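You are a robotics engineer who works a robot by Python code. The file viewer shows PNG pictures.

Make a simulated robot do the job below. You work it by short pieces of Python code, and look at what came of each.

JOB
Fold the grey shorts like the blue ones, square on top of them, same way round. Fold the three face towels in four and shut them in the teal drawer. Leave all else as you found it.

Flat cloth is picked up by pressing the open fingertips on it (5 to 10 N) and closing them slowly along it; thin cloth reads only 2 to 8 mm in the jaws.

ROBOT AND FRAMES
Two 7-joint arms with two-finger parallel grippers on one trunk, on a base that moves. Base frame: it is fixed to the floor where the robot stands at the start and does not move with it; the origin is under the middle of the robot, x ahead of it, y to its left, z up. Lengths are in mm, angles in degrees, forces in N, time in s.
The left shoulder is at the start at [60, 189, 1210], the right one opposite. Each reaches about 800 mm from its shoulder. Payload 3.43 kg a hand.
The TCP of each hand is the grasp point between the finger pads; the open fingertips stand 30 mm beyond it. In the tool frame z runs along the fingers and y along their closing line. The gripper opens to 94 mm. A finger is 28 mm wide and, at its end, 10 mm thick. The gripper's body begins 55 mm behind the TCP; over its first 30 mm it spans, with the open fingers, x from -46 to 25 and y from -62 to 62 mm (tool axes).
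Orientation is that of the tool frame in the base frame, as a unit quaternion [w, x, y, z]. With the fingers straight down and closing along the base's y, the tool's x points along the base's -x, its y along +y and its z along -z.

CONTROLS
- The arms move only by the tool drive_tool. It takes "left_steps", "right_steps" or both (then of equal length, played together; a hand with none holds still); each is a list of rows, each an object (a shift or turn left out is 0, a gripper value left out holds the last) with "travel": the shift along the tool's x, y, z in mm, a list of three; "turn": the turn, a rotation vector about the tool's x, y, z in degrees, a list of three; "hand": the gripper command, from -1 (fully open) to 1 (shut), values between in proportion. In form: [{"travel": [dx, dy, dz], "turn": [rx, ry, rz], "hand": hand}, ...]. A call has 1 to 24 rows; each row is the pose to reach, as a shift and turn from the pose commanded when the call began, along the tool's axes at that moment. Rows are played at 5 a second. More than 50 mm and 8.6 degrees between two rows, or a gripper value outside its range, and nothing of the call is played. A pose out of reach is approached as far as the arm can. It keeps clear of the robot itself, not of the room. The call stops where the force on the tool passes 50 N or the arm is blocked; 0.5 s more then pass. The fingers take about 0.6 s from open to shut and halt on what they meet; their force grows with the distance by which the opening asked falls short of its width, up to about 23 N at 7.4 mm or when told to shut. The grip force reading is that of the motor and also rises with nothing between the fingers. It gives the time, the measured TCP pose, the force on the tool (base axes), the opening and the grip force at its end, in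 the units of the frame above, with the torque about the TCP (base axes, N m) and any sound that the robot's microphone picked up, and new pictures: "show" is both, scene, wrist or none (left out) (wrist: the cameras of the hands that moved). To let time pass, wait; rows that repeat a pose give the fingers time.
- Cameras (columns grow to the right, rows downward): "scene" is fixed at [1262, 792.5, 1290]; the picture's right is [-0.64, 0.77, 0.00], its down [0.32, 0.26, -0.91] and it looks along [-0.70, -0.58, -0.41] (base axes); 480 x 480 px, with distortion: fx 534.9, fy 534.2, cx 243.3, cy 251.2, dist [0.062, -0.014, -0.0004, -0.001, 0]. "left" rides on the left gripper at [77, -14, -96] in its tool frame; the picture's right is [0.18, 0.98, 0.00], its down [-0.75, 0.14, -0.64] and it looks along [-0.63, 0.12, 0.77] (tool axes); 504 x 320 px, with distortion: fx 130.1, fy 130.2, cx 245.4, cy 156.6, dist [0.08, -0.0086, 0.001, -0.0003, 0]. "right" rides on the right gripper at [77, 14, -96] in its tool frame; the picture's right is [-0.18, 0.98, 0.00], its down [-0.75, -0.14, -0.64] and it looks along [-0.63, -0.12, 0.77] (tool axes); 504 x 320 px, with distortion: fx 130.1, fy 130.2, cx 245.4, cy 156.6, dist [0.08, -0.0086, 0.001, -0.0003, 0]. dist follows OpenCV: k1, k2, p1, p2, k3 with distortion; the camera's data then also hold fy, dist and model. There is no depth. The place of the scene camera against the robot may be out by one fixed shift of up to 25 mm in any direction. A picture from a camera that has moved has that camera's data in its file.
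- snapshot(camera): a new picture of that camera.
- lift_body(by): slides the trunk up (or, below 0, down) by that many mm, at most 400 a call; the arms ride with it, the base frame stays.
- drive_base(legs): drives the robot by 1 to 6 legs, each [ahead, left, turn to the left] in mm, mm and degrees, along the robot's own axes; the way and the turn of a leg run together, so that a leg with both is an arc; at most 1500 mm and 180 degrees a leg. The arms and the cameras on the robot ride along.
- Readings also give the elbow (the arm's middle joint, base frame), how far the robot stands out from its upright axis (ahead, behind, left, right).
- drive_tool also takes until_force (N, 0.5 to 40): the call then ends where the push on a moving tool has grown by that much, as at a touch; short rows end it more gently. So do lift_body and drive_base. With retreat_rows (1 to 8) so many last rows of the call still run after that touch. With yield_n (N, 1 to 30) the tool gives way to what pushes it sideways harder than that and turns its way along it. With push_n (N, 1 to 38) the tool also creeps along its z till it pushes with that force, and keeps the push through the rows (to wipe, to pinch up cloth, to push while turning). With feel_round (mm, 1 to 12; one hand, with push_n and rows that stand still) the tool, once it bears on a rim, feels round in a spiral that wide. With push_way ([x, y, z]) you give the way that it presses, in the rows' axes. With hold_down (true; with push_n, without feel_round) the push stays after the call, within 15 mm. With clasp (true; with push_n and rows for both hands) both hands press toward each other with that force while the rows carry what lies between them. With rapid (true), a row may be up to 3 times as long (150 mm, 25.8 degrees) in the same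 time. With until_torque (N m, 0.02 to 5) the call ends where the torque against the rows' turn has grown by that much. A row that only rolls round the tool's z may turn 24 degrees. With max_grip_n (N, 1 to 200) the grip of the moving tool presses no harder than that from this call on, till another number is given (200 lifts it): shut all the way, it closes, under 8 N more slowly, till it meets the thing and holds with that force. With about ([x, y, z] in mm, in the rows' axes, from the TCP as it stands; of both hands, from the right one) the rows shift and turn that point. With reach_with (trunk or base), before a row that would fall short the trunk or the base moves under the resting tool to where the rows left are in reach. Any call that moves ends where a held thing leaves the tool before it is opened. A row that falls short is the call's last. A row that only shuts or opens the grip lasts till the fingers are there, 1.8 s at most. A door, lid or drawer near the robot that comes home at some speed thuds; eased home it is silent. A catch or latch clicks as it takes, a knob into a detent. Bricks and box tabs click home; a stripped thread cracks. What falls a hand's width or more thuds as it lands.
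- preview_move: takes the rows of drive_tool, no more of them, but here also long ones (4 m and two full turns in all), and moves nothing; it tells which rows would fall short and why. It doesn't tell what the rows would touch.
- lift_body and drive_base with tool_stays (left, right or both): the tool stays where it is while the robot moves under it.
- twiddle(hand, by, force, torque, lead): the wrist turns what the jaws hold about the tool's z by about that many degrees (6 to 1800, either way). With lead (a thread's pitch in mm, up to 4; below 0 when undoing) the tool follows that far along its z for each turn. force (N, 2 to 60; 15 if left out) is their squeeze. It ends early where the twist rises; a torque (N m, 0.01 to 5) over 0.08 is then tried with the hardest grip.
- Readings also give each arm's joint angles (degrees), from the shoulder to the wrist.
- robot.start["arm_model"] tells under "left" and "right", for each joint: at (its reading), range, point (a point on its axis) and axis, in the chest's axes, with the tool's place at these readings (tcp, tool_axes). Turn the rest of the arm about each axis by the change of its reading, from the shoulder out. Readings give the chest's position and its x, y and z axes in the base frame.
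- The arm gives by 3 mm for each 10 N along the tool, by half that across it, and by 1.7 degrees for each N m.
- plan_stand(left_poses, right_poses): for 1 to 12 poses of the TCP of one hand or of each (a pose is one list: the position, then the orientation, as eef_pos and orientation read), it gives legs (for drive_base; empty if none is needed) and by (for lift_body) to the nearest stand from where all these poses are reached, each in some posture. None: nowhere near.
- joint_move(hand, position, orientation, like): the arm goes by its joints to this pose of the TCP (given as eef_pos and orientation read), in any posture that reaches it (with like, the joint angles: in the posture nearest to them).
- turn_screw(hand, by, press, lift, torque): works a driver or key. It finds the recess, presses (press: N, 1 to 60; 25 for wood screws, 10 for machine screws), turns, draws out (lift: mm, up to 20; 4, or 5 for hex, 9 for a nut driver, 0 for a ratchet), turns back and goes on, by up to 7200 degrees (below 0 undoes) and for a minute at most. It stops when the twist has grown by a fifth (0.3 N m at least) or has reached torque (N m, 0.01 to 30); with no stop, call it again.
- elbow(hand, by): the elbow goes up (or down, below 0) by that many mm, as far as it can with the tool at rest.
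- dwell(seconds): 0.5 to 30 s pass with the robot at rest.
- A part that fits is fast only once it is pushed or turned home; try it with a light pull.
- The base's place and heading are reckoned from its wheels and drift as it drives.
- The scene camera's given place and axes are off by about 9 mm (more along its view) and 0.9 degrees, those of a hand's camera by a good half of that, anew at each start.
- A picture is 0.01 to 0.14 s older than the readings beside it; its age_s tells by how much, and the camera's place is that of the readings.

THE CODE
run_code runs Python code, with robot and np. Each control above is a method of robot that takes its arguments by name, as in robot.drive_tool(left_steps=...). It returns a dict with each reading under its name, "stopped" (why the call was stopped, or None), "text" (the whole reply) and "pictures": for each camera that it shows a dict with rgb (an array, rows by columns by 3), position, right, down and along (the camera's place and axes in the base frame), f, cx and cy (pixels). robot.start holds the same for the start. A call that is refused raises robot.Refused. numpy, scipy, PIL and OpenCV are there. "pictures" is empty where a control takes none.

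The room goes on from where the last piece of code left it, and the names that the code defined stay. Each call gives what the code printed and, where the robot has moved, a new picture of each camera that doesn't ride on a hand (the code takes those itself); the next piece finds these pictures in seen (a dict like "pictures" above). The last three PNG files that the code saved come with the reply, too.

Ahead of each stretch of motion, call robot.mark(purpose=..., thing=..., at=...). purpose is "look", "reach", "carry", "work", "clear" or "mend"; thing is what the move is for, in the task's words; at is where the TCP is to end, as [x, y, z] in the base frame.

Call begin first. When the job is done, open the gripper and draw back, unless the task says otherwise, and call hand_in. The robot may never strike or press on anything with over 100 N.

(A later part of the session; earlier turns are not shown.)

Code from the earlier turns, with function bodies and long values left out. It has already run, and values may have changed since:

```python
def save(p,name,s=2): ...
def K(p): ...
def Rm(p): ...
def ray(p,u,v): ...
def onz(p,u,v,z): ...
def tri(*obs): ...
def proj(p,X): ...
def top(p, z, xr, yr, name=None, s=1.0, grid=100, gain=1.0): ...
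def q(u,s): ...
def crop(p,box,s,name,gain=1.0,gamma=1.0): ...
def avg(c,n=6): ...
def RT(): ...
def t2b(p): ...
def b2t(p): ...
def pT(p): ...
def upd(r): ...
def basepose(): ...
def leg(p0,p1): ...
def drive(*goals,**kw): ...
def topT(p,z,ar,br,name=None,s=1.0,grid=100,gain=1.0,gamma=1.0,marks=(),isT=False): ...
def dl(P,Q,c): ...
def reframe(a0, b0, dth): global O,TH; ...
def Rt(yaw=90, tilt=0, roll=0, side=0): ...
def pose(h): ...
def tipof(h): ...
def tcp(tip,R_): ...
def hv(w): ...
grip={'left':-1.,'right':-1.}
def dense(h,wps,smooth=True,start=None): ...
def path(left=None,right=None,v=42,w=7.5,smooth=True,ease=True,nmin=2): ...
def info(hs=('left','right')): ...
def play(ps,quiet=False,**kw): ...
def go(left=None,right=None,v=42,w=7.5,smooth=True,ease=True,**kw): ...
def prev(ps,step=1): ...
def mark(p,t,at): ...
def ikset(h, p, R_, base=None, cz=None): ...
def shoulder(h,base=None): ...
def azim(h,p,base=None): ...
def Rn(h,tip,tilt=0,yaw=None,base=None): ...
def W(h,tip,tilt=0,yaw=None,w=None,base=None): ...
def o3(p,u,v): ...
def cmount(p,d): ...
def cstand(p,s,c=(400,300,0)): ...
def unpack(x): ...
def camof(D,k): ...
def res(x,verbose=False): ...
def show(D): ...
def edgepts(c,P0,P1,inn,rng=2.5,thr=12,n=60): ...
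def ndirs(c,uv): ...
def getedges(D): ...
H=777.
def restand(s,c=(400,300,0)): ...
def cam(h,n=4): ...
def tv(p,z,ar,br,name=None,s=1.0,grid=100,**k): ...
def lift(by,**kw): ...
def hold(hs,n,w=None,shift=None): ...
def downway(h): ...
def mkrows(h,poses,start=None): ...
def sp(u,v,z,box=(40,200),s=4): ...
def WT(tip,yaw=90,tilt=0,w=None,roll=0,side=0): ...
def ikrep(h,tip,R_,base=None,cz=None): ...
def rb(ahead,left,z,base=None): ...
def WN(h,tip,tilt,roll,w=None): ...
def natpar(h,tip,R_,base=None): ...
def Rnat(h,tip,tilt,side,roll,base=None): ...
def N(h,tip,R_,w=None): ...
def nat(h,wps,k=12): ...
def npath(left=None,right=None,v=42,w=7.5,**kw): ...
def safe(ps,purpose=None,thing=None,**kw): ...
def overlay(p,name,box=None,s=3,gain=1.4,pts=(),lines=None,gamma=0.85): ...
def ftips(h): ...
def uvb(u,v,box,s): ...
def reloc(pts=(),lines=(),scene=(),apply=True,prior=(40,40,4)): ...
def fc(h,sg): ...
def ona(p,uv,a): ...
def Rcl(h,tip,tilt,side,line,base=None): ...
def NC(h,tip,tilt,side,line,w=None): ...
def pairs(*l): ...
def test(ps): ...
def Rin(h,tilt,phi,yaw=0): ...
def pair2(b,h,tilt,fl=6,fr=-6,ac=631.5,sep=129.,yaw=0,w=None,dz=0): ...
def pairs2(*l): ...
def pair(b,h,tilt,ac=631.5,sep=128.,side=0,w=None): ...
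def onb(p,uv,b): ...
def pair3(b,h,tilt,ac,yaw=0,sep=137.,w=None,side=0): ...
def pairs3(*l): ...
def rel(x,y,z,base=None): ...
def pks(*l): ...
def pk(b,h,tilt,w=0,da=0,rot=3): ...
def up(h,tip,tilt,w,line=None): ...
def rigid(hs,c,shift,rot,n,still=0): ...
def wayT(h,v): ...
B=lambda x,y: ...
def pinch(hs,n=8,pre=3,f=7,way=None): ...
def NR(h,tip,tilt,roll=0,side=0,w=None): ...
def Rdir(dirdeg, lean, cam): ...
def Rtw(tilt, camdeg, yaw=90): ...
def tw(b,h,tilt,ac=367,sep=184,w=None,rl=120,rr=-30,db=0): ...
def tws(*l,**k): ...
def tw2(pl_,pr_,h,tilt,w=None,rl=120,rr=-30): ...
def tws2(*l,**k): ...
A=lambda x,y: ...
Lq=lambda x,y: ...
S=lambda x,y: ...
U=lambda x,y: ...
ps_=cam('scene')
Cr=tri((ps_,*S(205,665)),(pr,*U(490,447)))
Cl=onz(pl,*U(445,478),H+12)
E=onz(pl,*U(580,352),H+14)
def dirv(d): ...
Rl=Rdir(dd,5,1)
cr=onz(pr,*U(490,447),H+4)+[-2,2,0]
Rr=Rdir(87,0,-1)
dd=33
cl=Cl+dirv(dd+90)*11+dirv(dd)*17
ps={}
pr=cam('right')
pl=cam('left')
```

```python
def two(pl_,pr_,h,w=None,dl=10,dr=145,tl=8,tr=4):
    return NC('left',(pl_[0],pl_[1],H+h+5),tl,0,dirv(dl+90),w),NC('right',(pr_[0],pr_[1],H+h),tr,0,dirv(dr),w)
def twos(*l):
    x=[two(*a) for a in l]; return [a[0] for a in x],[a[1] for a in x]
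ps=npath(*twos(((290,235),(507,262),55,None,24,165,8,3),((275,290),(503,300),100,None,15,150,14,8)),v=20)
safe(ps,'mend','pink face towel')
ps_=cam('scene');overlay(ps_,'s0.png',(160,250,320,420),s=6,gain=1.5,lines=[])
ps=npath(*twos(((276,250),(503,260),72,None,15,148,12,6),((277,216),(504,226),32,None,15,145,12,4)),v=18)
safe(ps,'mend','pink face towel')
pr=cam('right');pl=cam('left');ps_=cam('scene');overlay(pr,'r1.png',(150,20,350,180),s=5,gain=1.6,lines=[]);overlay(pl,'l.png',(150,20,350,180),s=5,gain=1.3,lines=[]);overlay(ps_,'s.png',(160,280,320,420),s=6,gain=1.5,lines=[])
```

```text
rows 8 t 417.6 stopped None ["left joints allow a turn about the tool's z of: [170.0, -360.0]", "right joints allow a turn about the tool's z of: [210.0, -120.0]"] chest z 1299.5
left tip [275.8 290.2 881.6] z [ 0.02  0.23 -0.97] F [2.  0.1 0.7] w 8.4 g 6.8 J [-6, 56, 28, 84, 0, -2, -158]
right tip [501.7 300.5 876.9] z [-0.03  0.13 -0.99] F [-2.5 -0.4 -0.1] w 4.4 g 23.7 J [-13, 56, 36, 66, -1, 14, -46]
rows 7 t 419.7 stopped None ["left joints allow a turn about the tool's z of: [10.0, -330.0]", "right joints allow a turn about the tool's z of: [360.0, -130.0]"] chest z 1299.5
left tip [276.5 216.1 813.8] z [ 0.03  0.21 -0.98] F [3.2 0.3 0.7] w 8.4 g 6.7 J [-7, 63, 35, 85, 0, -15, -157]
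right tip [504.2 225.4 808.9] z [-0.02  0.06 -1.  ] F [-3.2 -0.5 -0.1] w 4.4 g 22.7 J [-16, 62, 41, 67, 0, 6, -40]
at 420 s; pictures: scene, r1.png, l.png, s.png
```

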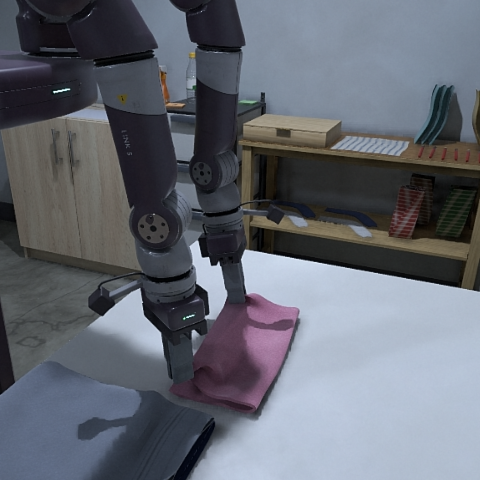

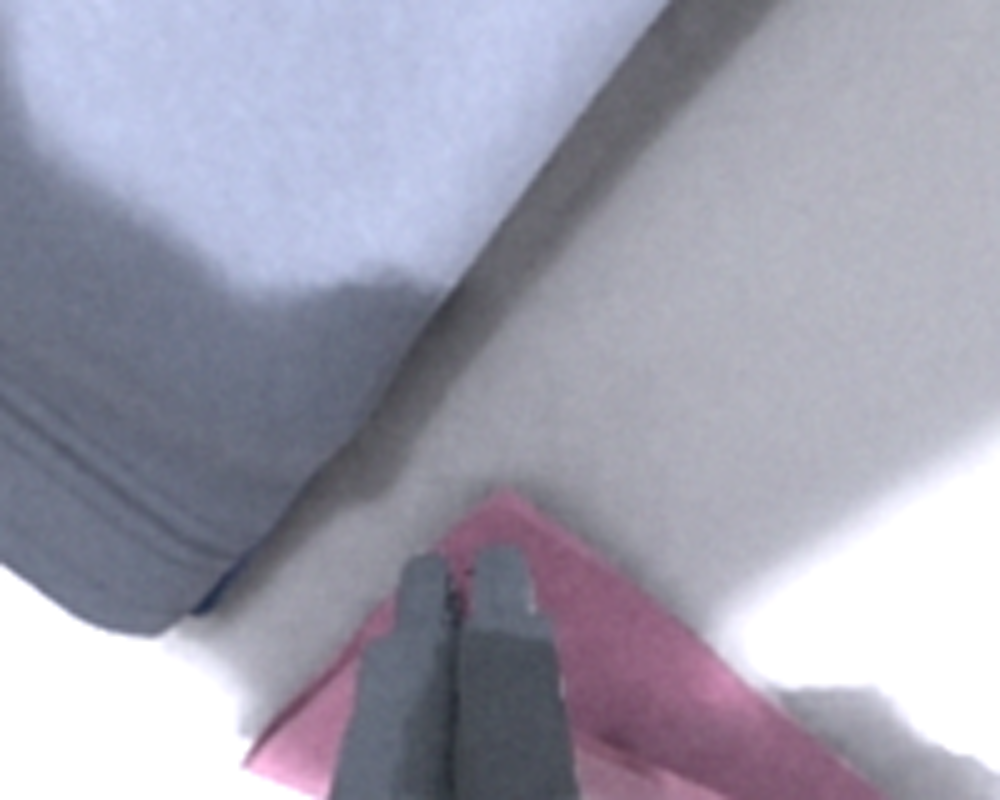

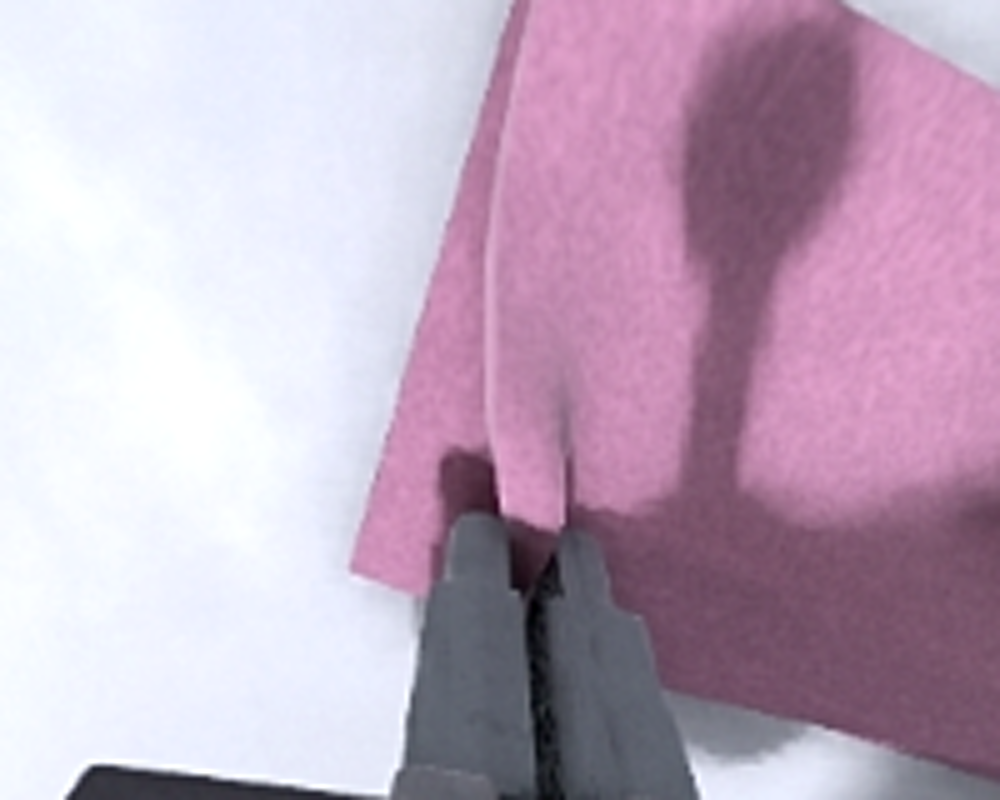

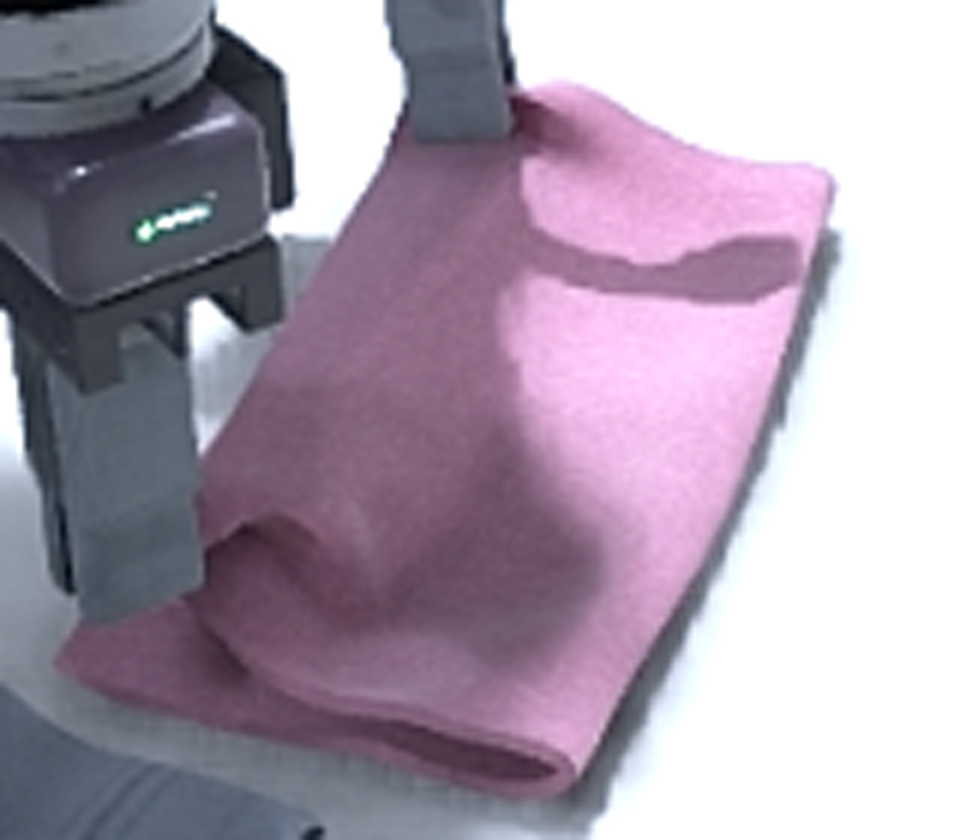

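```python
cL=onz(pl,*U(352,571),H+9);cR=onz(pr,*U(510,490),H+1);print(cL,cR,onz(ps_,*S(55,663),H+3))
pL=(cL[0]+27,cL[1]+13);pR=(cR[0]-6,cR[1]+5);print(pL,pR,np.hypot(pL[0]-pR[0],pL[1]-pR[1]))
pR=(min(pR[0],pL[0]+227),pR[1])
ps=npath(*twos((pL,pR,15,None,12,145,12,4),),v=12)
safe(ps,'mend','pink face towel')
ps=npath(*twos(((pL[0]-4,pL[1]),(pR[0]+2,pR[1]-2),16,30,12,145,12,4),((pL[0]-14,pL[1]-3),(pR[0]+8,pR[1]-8),35,44,14,145,12,4),((pL[0]-25,pL[1]-5),(pR[0]+8,pR[1]-8),100,50,30,145,12,4)),v=18)
safe(ps,'clear','pink face towel')
pr=cam('right');pl=cam('left');ps_=cam('scene');overlay(pr,'r1.png',(150,20,350,180),s=5,gain=1.6,lines=[]);overlay(pl,'l.png',(150,20,350,180),s=5,gain=1.3,lines=[]);overlay(ps_,'s.png',(160,280,320,420),s=6,gain=1.5,lines=[])
```

```text
[246.31676035 195.42345123 786.        ] [504.95087646 212.32097272 778.        ] [511.40246169 212.65323486 780.        ]
(np.float64(273.31676035159774), np.float64(208.42345123145475)) (np.float64(498.9508764615727), np.float64(217.32097272337236)) 225.80947774933807
rows 3 t 420.7 stopped None ["left joints allow a turn about the tool's z of: [10.0, -330.0]", "right joints allow a turn about the tool's z of: [360.0, -290.0]"] chest z 1299.5
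left tip [273.2 209.3 796.6] z [ 0.03  0.2  -0.98] F [2.3 0.5 0.6] w 8.4 g 6.6 J [-7, 66, 36, 83, 0, -16, -160]
right tip [498.8 217.2 792.4] z [-0.02  0.07 -1.  ] F [-2.1 -0.4  0.1] w 4.4 g 23.6 J [-17, 65, 41, 66, 0, 4, -38]
rows 7 t 422.7 stopped None ["left joints allow a turn about the tool's z of: [20.0, -320.0]", "right joints allow a turn about the tool's z of: [210.0, -290.0]"] chest z 1302.6
left tip [248.  203.4 881.7] z [ 0.01  0.21 -0.98] F [ 0.4 -0.2  0.3] w 50.6 g 0.1 J [-3, 51, 33, 100, 0, -16, -147]
right tip [507.6 210.1 876.6] z [-0.02  0.06 -1.  ] F [-0.6  0.2 -0.2] w 50.6 g 0.0 J [-16, 47, 44, 80, 1, 5, -40]
at 423 s; pictures: scene, r1.png, l.png, s.png
```

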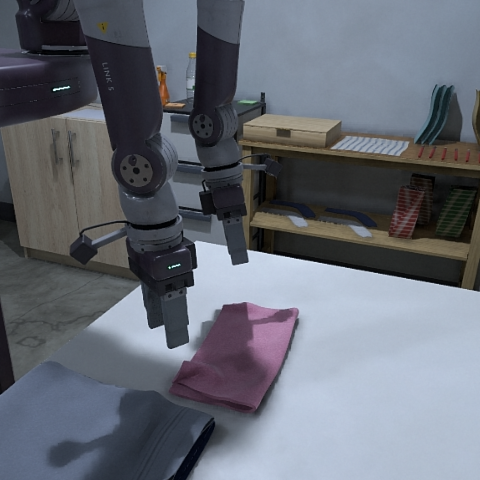

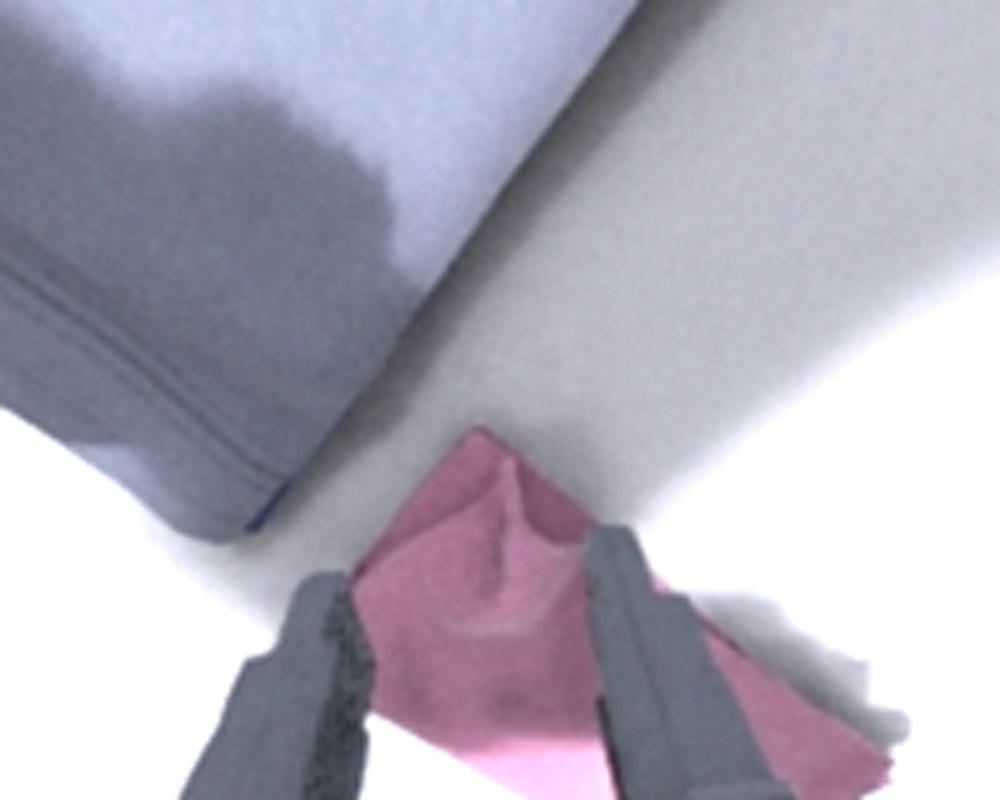

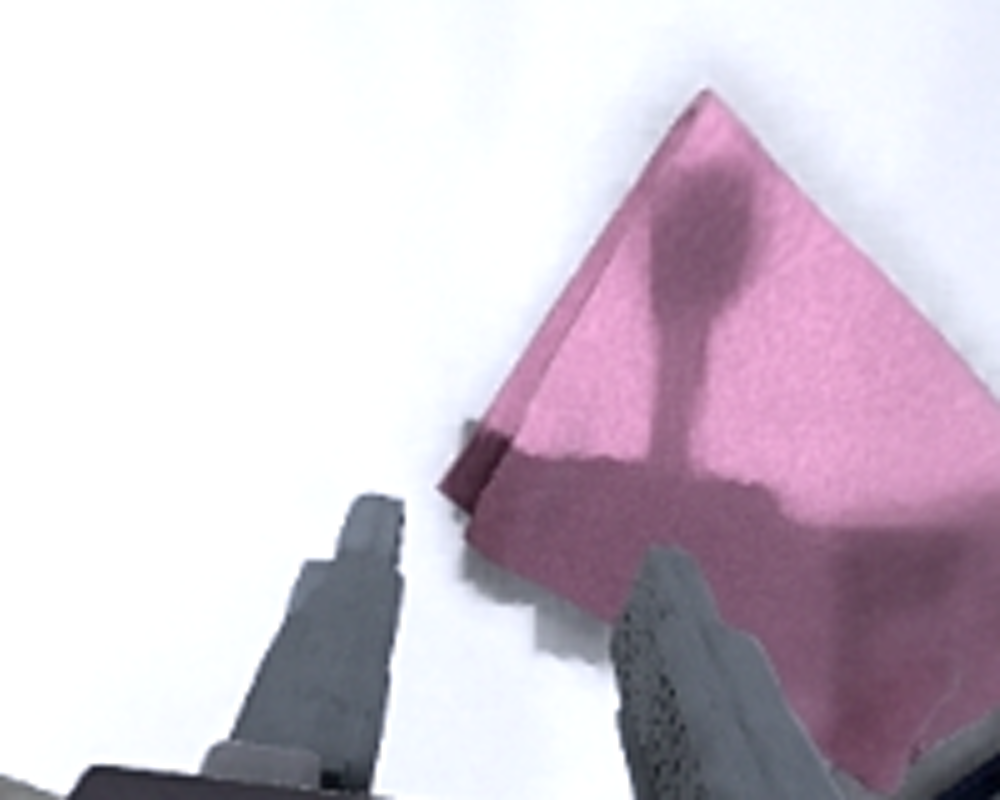

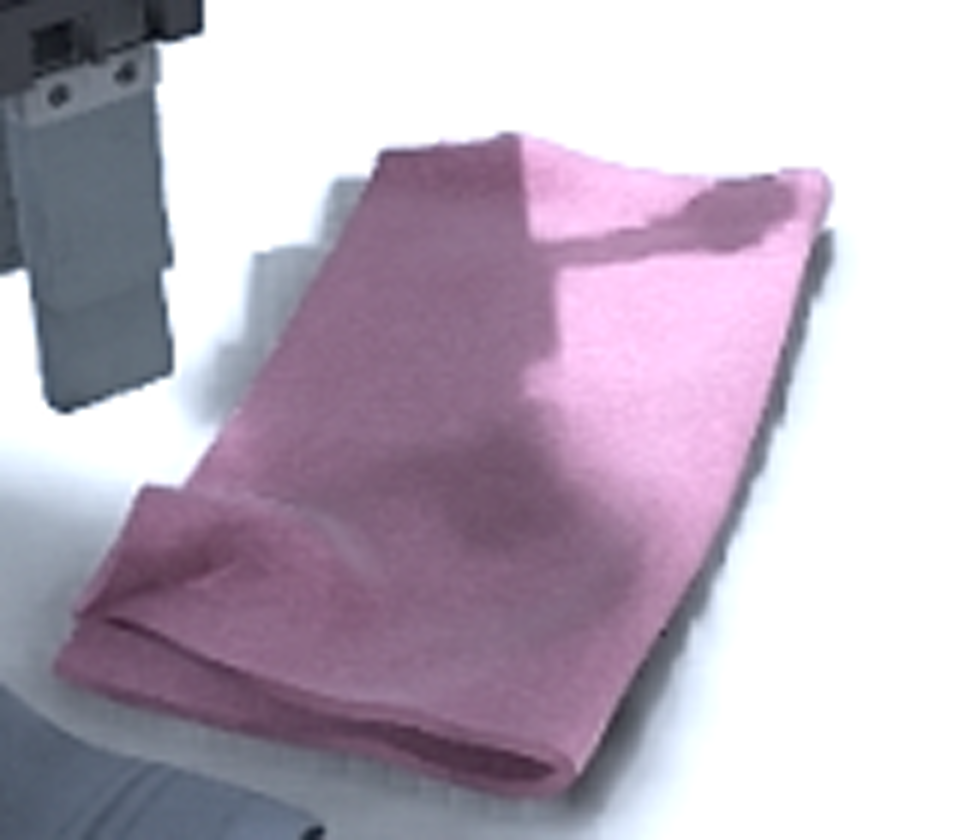

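```python
n1=onz(pl,*U(438,487),H+9);f1=onz(pl,*U(707,90),H+12);t1=onz(pl,*U(467,537),H+15);print(n1,f1,t1,onz(pl,*U(560,345),H+14),onz(pl,*U(565,295),H+9))
mid=(n1+f1)/2; dd=np.degrees(np.arctan2(*(f1-n1)[1::-1]))-90; print(mid,dd)
w=58; c=mid+dirv(dd)*(w/2-5); R_=Rdir(dd,9,1); print(natpar('left',c,R_),ikrep('left',c,R_))
R2=Rdir(dd,9,-1); print(natpar('left',c,R2),ikrep('left',c,R2))
for t in ((90,90,H+280),(120,100,H+200),(170,100,H+133),(50,100,H+25)):
    t=np.array(t,float);print(t,ikrep('left',t,Rt(90,0,0)))
print([ (j['range']) for j in robot.start['arm_model']['left']['joints']] if 'joints' in robot.start['arm_model']['left'] else robot.start['arm_model']['left'])
```

```text
[244.48025938 196.52501849 786.        ] [236.59866401 321.03128308 789.        ] [262.08596511 190.27530404 792.        ] [246.34218361 254.55842034 791.        ] [239.42777028 265.41923742 786.        ]
[240.53946169 258.77815078 787.5       ] 3.6221502439825457
(np.float64(1.2829922341266369), np.float64(-8.908828108708242), np.float64(171.77095548320506)) j1 0 j2 66..100 j5 -41..-19 j6 14..29 j7 -166..-143
(np.float64(1.2829922341266373), np.float64(-8.908828108708242), np.float64(-8.22904451679494)) j1 0 j2 66..100 j5 -41..-19 j6 14..29 j7 14..37
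[  90.   90. 1057.] j1 31 j2 -18..40 j5 -0..-0 j6 9..32 j7 31..31
[120. 100. 977.] j1 24 j2 -12..60 j5 -0..0 j6 -6..24 j7 24..24
[170. 100. 910.] j1 14 j2 4..76 j5 -0..0 j6 -17..12 j7 14..14
[ 50. 100. 802.] j1 36 j2 42..94 j5 -0..0 j6 -10..17 j7 36..36
{'at': [46.51, 32.09, 18.96, 95.86, 0.01, 32.92, -46.75], 'range': [[-129.0, 129.0], [-18.0, 155.0], [-26.0, 95.0], [2.0, 147.0], [-164.0, 164.0], [-115.0, 55.0], [-172.0, 172.0]], 'point': [[58.6, 187.1, -99.2], [58.5, 186.9, 0.8], [116.4, 247.9, 135.4], [216.2, 353.2, 208.6], [268.8, 408.6, 155.2], [338.1, 481.7, 1.3], [338.4, 482.0, -68.7]], 'axis': [[-0.0012, -0.0016, 1.0], [-0.7255, 0.6882, 0.0002], [-0.7255, 0.6882, 0.0002], [-0.7255, 0.6882, 0.0002], [-0.3768, -0.3974, 0.8367], [-0.7256, 0.6881, 0.0], [-0.0034, -0.0036, 1.0]], 'slides': [False, False, False, False, False, False, False], 'tcp': [338.8, 482.5, -203.7], 'tool_axes': [[-1.0, 0.0039, -0.0033], [0.0039, 1.0, 0.0036], [0.0034, 0.0036, -1.0]]}
at 423 s; pictures: none, as the robot has not moved
```

```python
dd=184.5; w=58; mid=np.array([501,279,0.]); c=mid+dirv(dd)*(w/2-5); R_=Rdir(dd,9,1)
print(natpar('right',c,R_),ikrep('right',c+[0,0,H+6],R_))
R=[N('right',np.array([485,262,H+70.]),Rdir(dd+10,5,1),w),N('right',np.array([c[0],c[1],H+32.]),R_,w),N('right',np.array([c[0],c[1],H+14.]),R_,w)]
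L=[NR('left',(200,200,H+130),14,135,0,50),NR('left',(160,200,H+150),16,125,0,50),NR('left',(150,200,H+155),16,122,0,50)]
ps=npath(L,R,v=26,w=8)
safe(ps,'reach','pink face towel')
pr=cam('right');ps_=cam('scene');overlay(pr,'r1.png',(150,20,350,180),s=5,gain=1.6,lines=[]);overlay(ps_,'s.png',(160,280,320,420),s=6,gain=1.5,lines=[])
```

```text
(np.float64(2.0365990728842425), np.float64(8.768391994647404), np.float64(13.130762070228238)) j1 -13 j2 75..104 j5 18..28 j6 19..31 j7 -18..-7
rows 9 t 425.3 stopped None ["left joints allow a turn about the tool's z of: [50.0, -290.0]", "right joints allow a turn about the tool's z of: [190.0, -160.0]"] chest z 1302.6
left tip [149.8 200.3 932.5] z [-0.06  0.27 -0.96] F [ 0.4 -0.1  0.3] w 50.6 g 0.1 J [13, 41, 34, 107, 0, -18, -122]
right tip [476.5 276.6 790.9] z [-0.15 -0.01 -0.99] F [-0.3 -0.2  0.7] w 56.5 g 0.0 J [-12, 77, 29, 51, 23, 23, -13]
at 425 s; pictures: scene, r1.png, s.png
```

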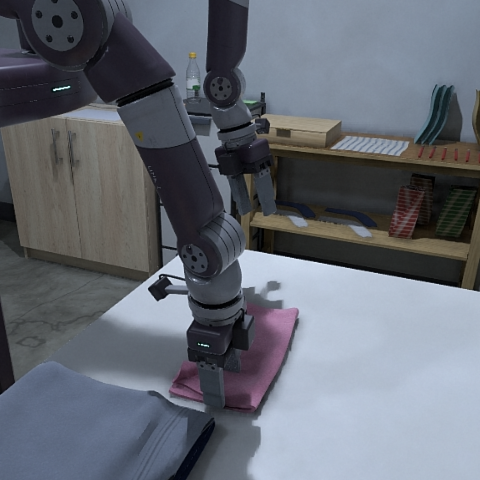

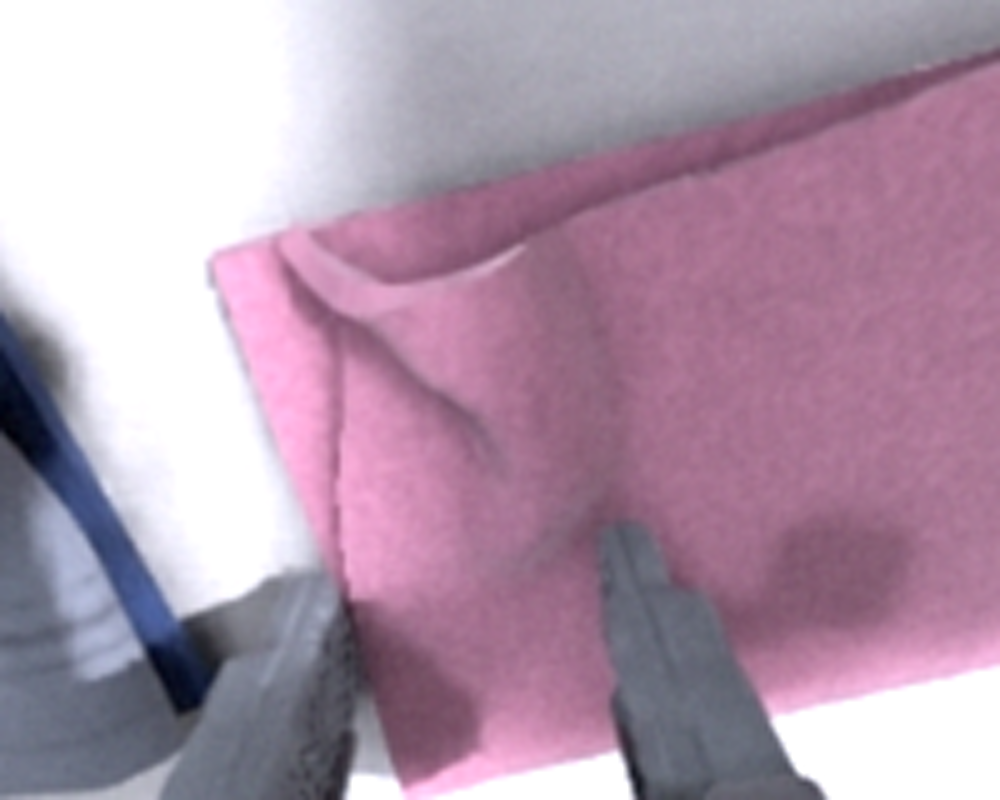

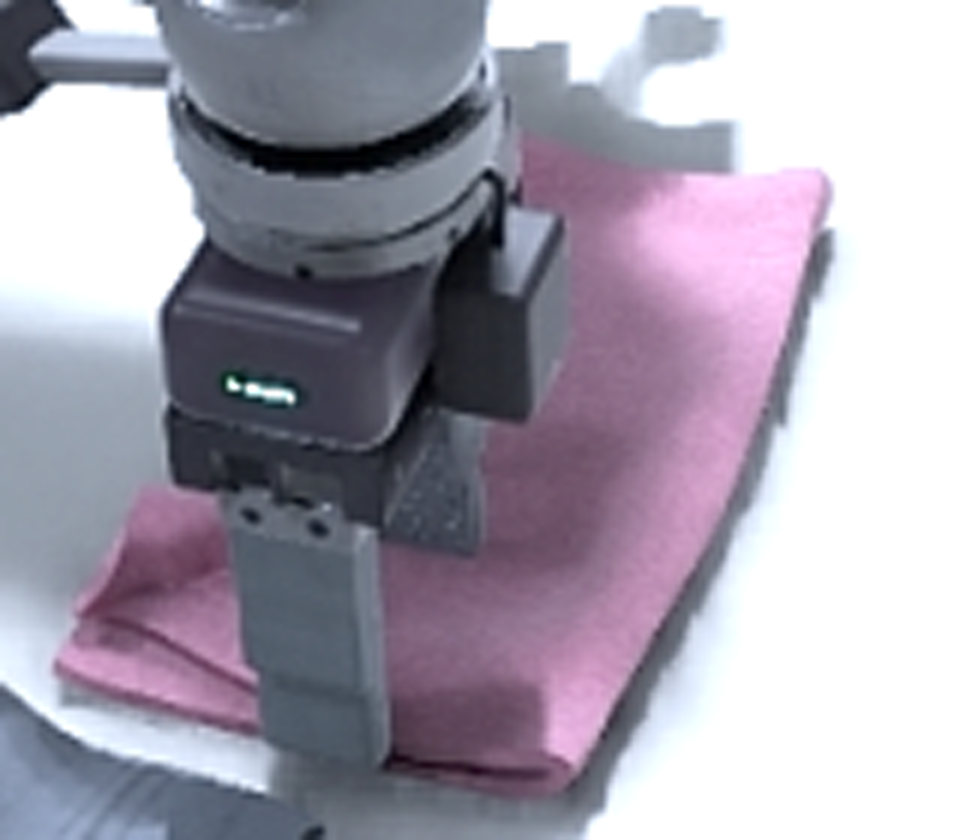

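```python
def catch(hs,shift,f=5,n=4,pre=2):
    # settle by 'shift', then close under a push; the last step shuts in one row
    ps={}
    for h in hs:
        p,R_=pose(h); g0=grip[h]; s=np.array(shift[h],float); w0=(1-g0)*47
        ws=[w0]*pre+list(np.linspace(w0,16,n+1)[1:])+[0]
        ps[h]=[(p+s*min(1,(i+1)/pre)+R_.apply([0.25*i,0,0]),R_,hv(w_)) for i,w_ in enumerate(ws)]
    return play(ps,push_n=f) if f else play(ps)
mark('work','pink face towel',(479,277,H+36))
catch(('right',),{'right':(3,0,-6)},f=5,pre=3)
pr=cam('right');ps_=cam('scene');overlay(pr,'r1.png',(150,20,350,180),s=5,gain=1.6,lines=[]);overlay(ps_,'s.png',(160,280,320,420),s=6,gain=1.5,lines=[])
```

```text
rows 8 t 428.6 stopped None ["right joints allow a turn about the tool's z of: [190.0, -160.0]"] chest z 1302.6
right tip [478.7 275.9 786.6] z [-0.16 -0.01 -0.99] F [-0.6  1.1  6.3] w 9.0 g 22.9 J [-12, 78, 30, 50, 24, 23, -14]
at 429 s; pictures: scene, r1.png, s.png
```

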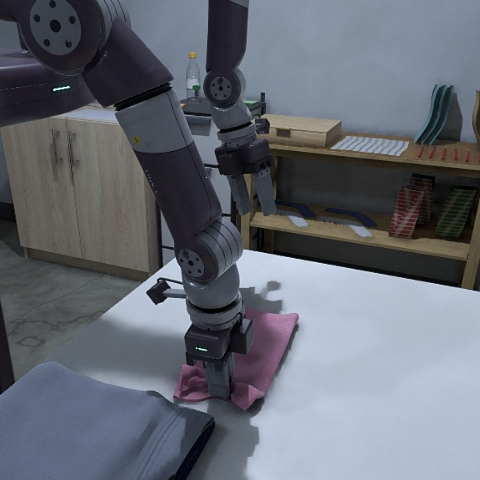

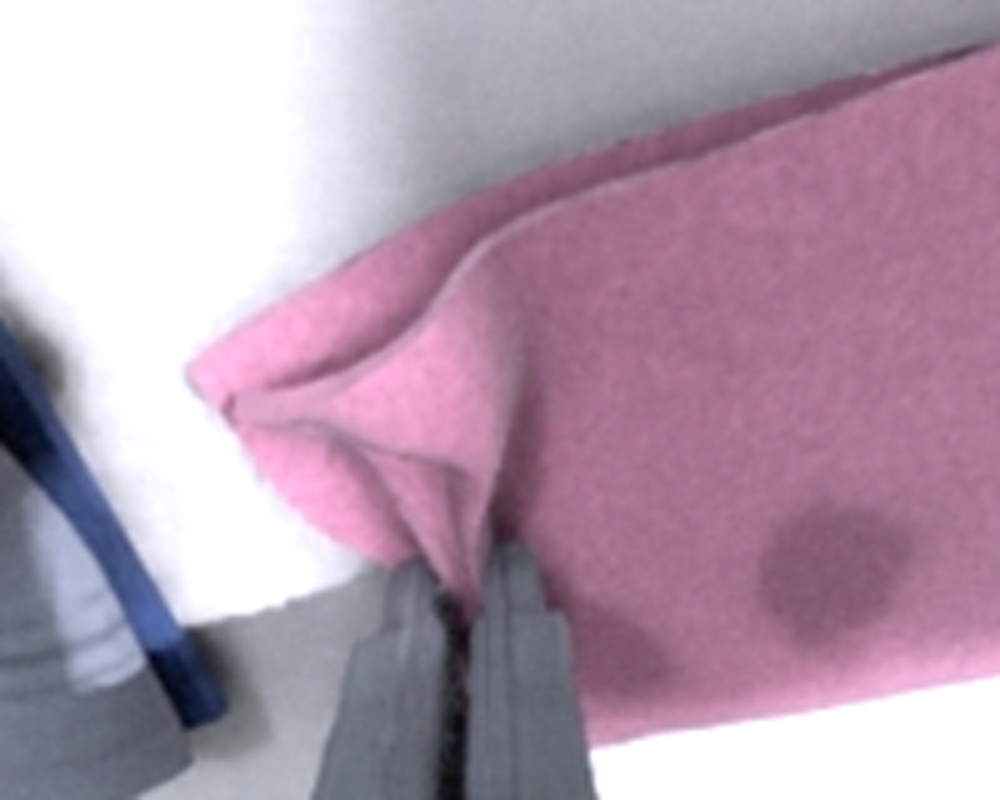

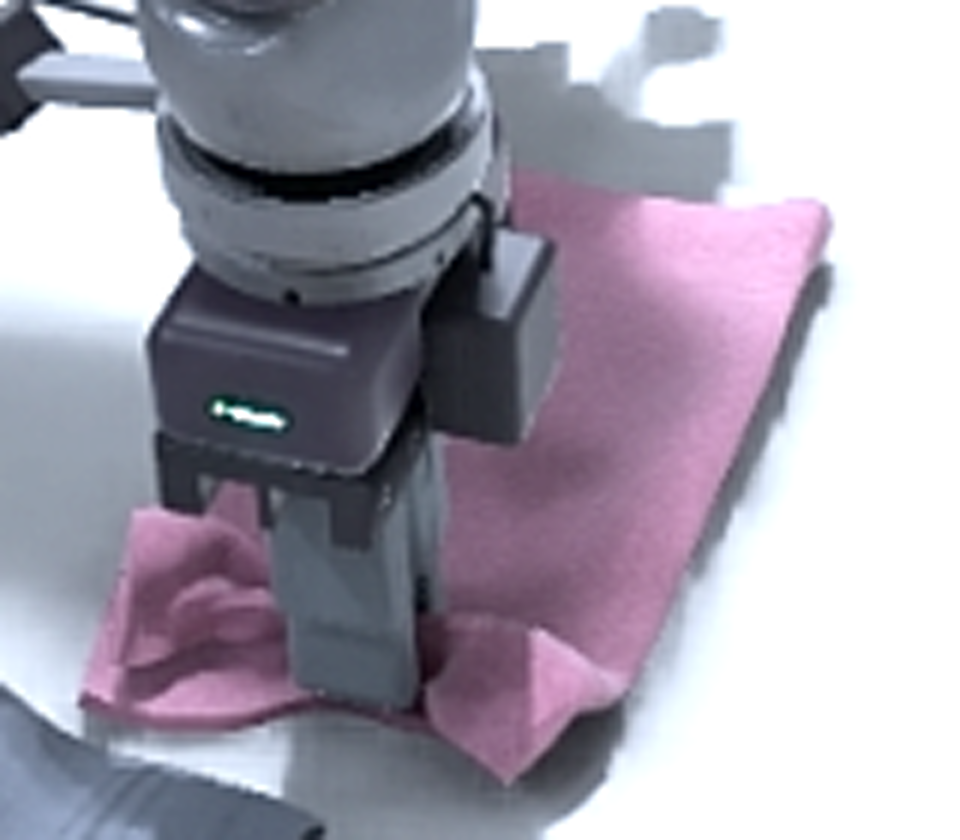

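```python
camS=[0,-1,0]
def NCam(h,tip,tilt,camdeg,w=None,side=0):
    v=dirv(camdeg)*(1 if h=='left' else -1); return NC(h,tip,tilt,side,v,w)
ps=npath(right=[NCam('right',(465,272,H+60),3,274,None,3),NCam('right',(430,255,H+165),3,272),NCam('right',(440,190,H+250),4,270),NCam('right',(500,115,H+255),3,270)],v=30)
safe(ps,'work','pink face towel')
robot.dwell(seconds=0.5)
pr=cam('right');ps_=cam('scene');overlay(pr,'r1.png',(150,20,350,180),s=5,gain=1.6,lines=[]);overlay(ps_,'s.png',(20,150,260,420),s=3.5,gain=1.5,lines=[])
```

```text
rows 14 t 431.8 stopped None ["right joints allow a turn about the tool's z of: [150.0, -350.0]"] chest z 1302.8
right tip [ 499.7  113.8 1030.4] z [-0.01  0.05 -1.  ] F [-0.2  0.2 -0.2] w 8.4 g 23.1 J [-23, 12, 42, 115, -2, 8, 25]
at 433 s; pictures: scene, r1.png, s.png
```

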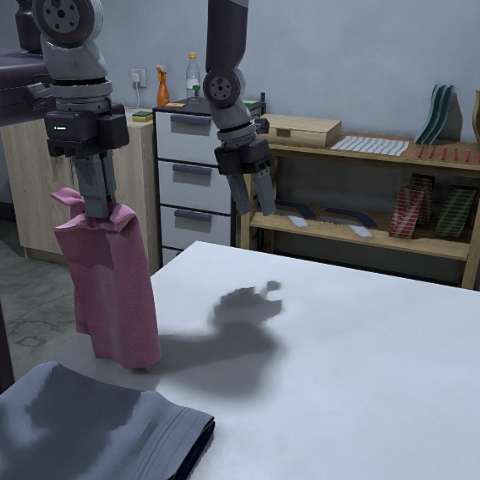

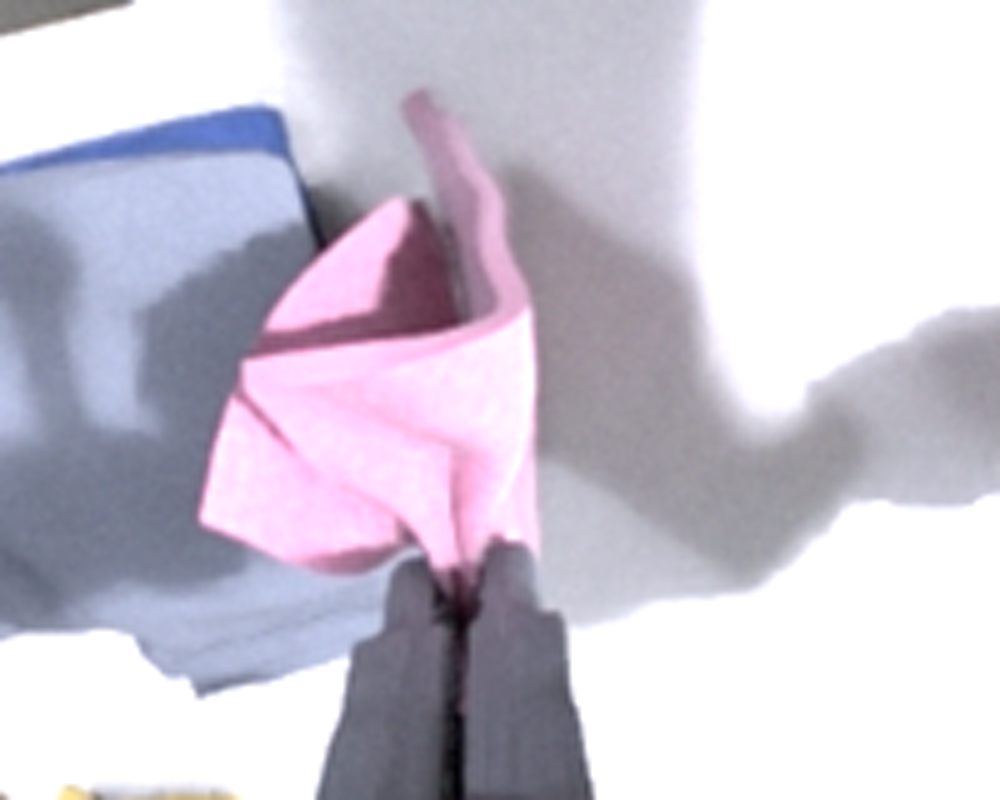

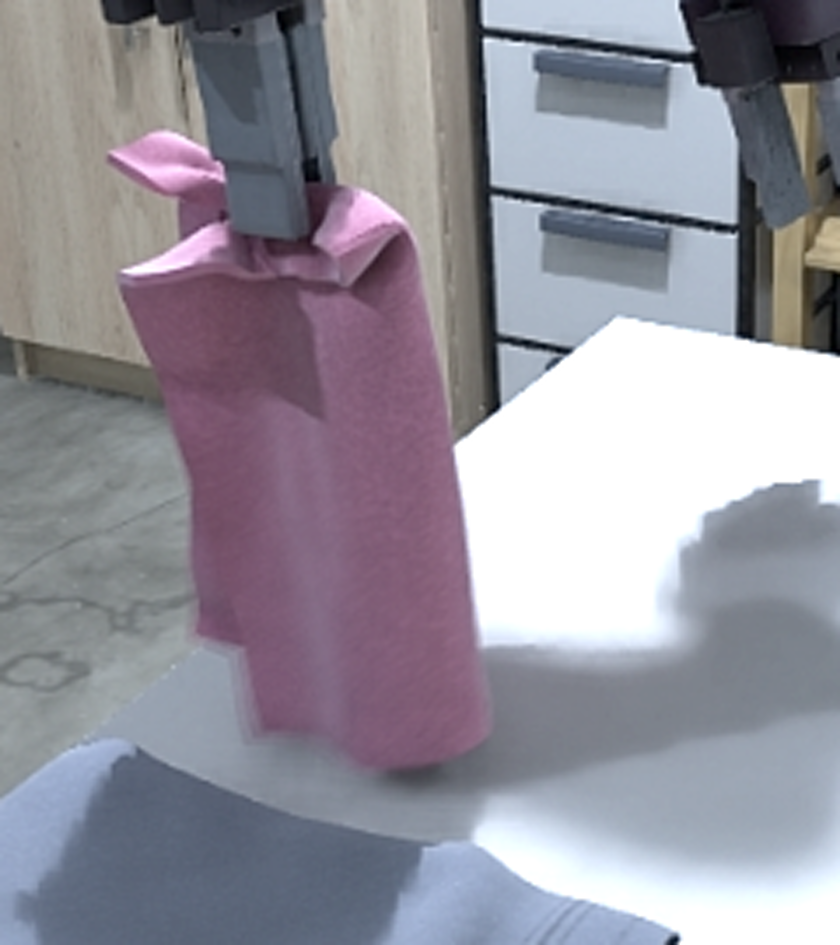

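```python
pr=cam('right');ps_=cam('scene');pl=cam('left')
overlay(pr,'r1.png',(170,20,290,150),s=8,gain=1.0,lines=[]);overlay(ps_,'s.png',(40,170,180,380),s=5,gain=1.5,lines=[]);overlay(pl,'l.png',(100,80,300,220),s=5,gain=1.3,lines=[])
S=lambda x,y:uvb(x,y,(20,150,260,420),3.5)
print(tri((ps_,*S(255,735)),(pr,*U(405,198))),tri((ps_,*S(200,635)),(pr,*U(415,92))))
print(tri((ps_,*S(120,272)),(pr,*U(200,520))),tri((ps_,*S(108,156)),(pr,*U(243,362))))
```

```text
(array([510.1,  73.1, 790. ]), [8.2, 8.2]) (array([496.9,  40.7, 825.2]), [6.6, 6.6])
(array([ 553.8,   87.2, 1023.9]), [2.1, 2.1]) (array([ 520. ,   54.9, 1052.3]), [0.5, 0.5])
at 436 s; pictures: r1.png, s.png, l.png
```

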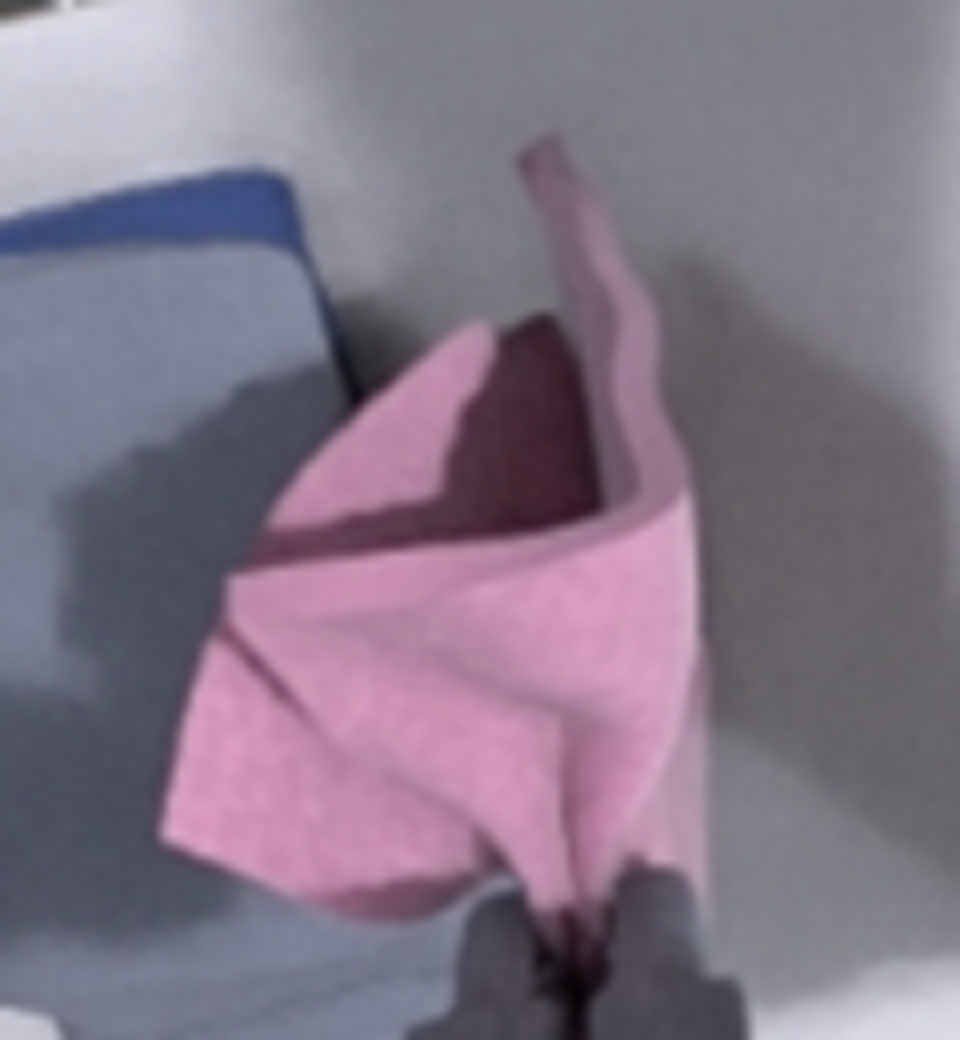

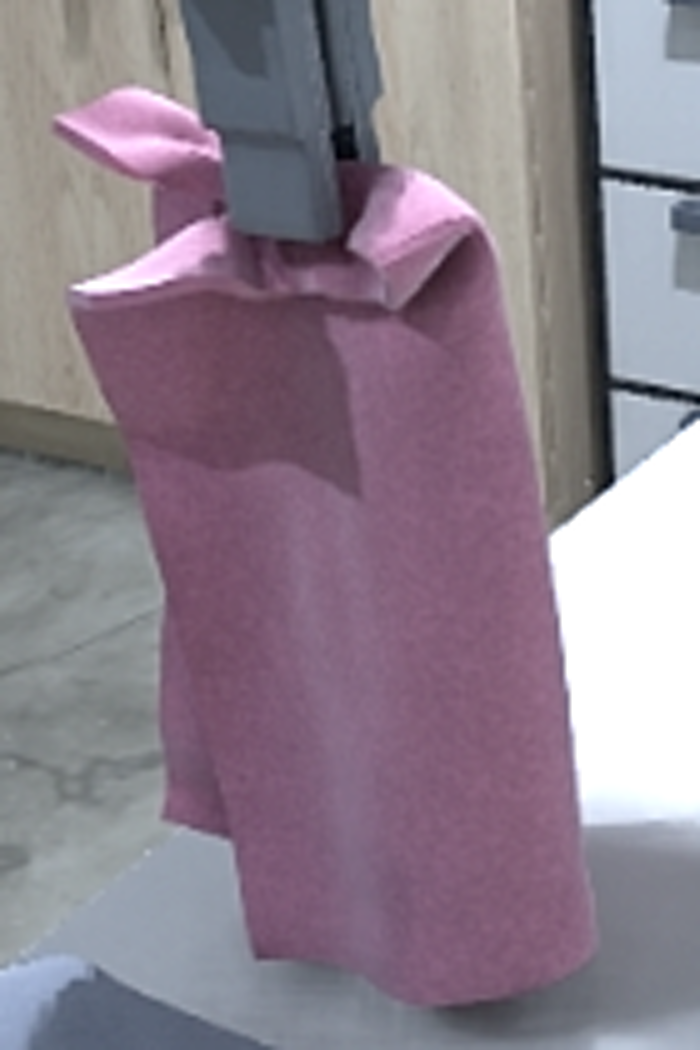

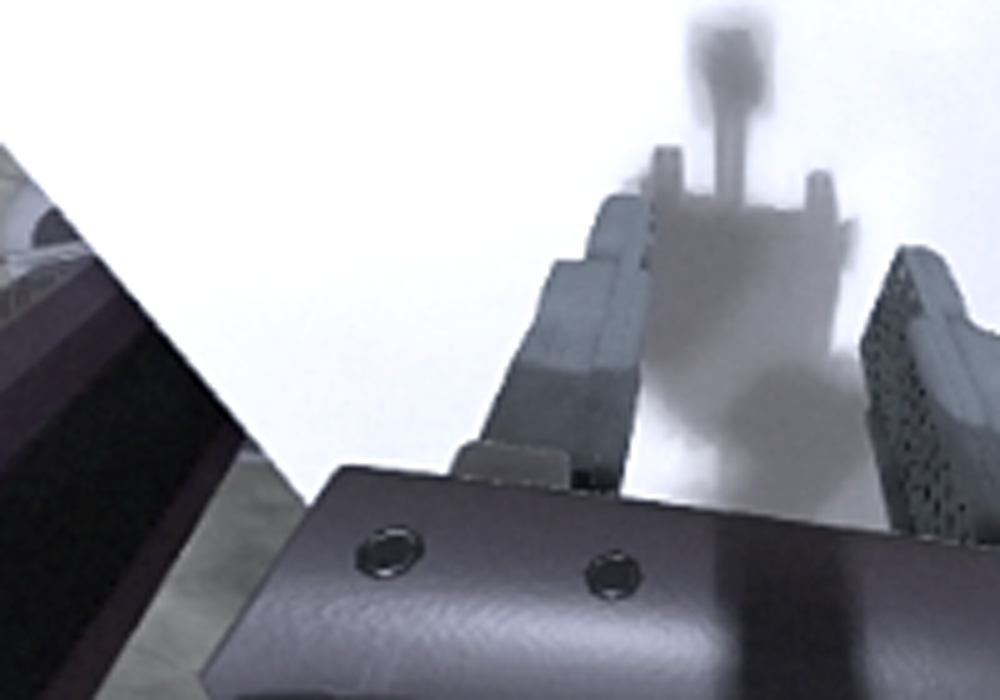

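```python
ps=npath(right=[NCam('right',(482,116,H+225),3,270),NCam('right',(425,118,H+165),3,270),NCam('right',(362,120,H+115),3,270)],v=24)
safe(ps,'work','pink face towel')
pr=cam('right');ps_=cam('scene');overlay(pr,'r1.png',(100,0,330,170),s=4.5,gain=1.3,lines=[]);overlay(ps_,'s.png',(60,230,240,400),s=5,gain=1.5,lines=[])
```

```text
rows 10 t 438.6 stopped None ["right joints allow a turn about the tool's z of: [290.0, -210.0]"] chest z 1302.7
right tip [361.4 120.3 891.7] z [-0.04  0.04 -1.  ] F [-0.2  0.5  0. ] w 8.4 g 23.0 J [-43, 45, 42, 84, -2, 5, 45]
at 439 s; pictures: scene, r1.png, s.png
```

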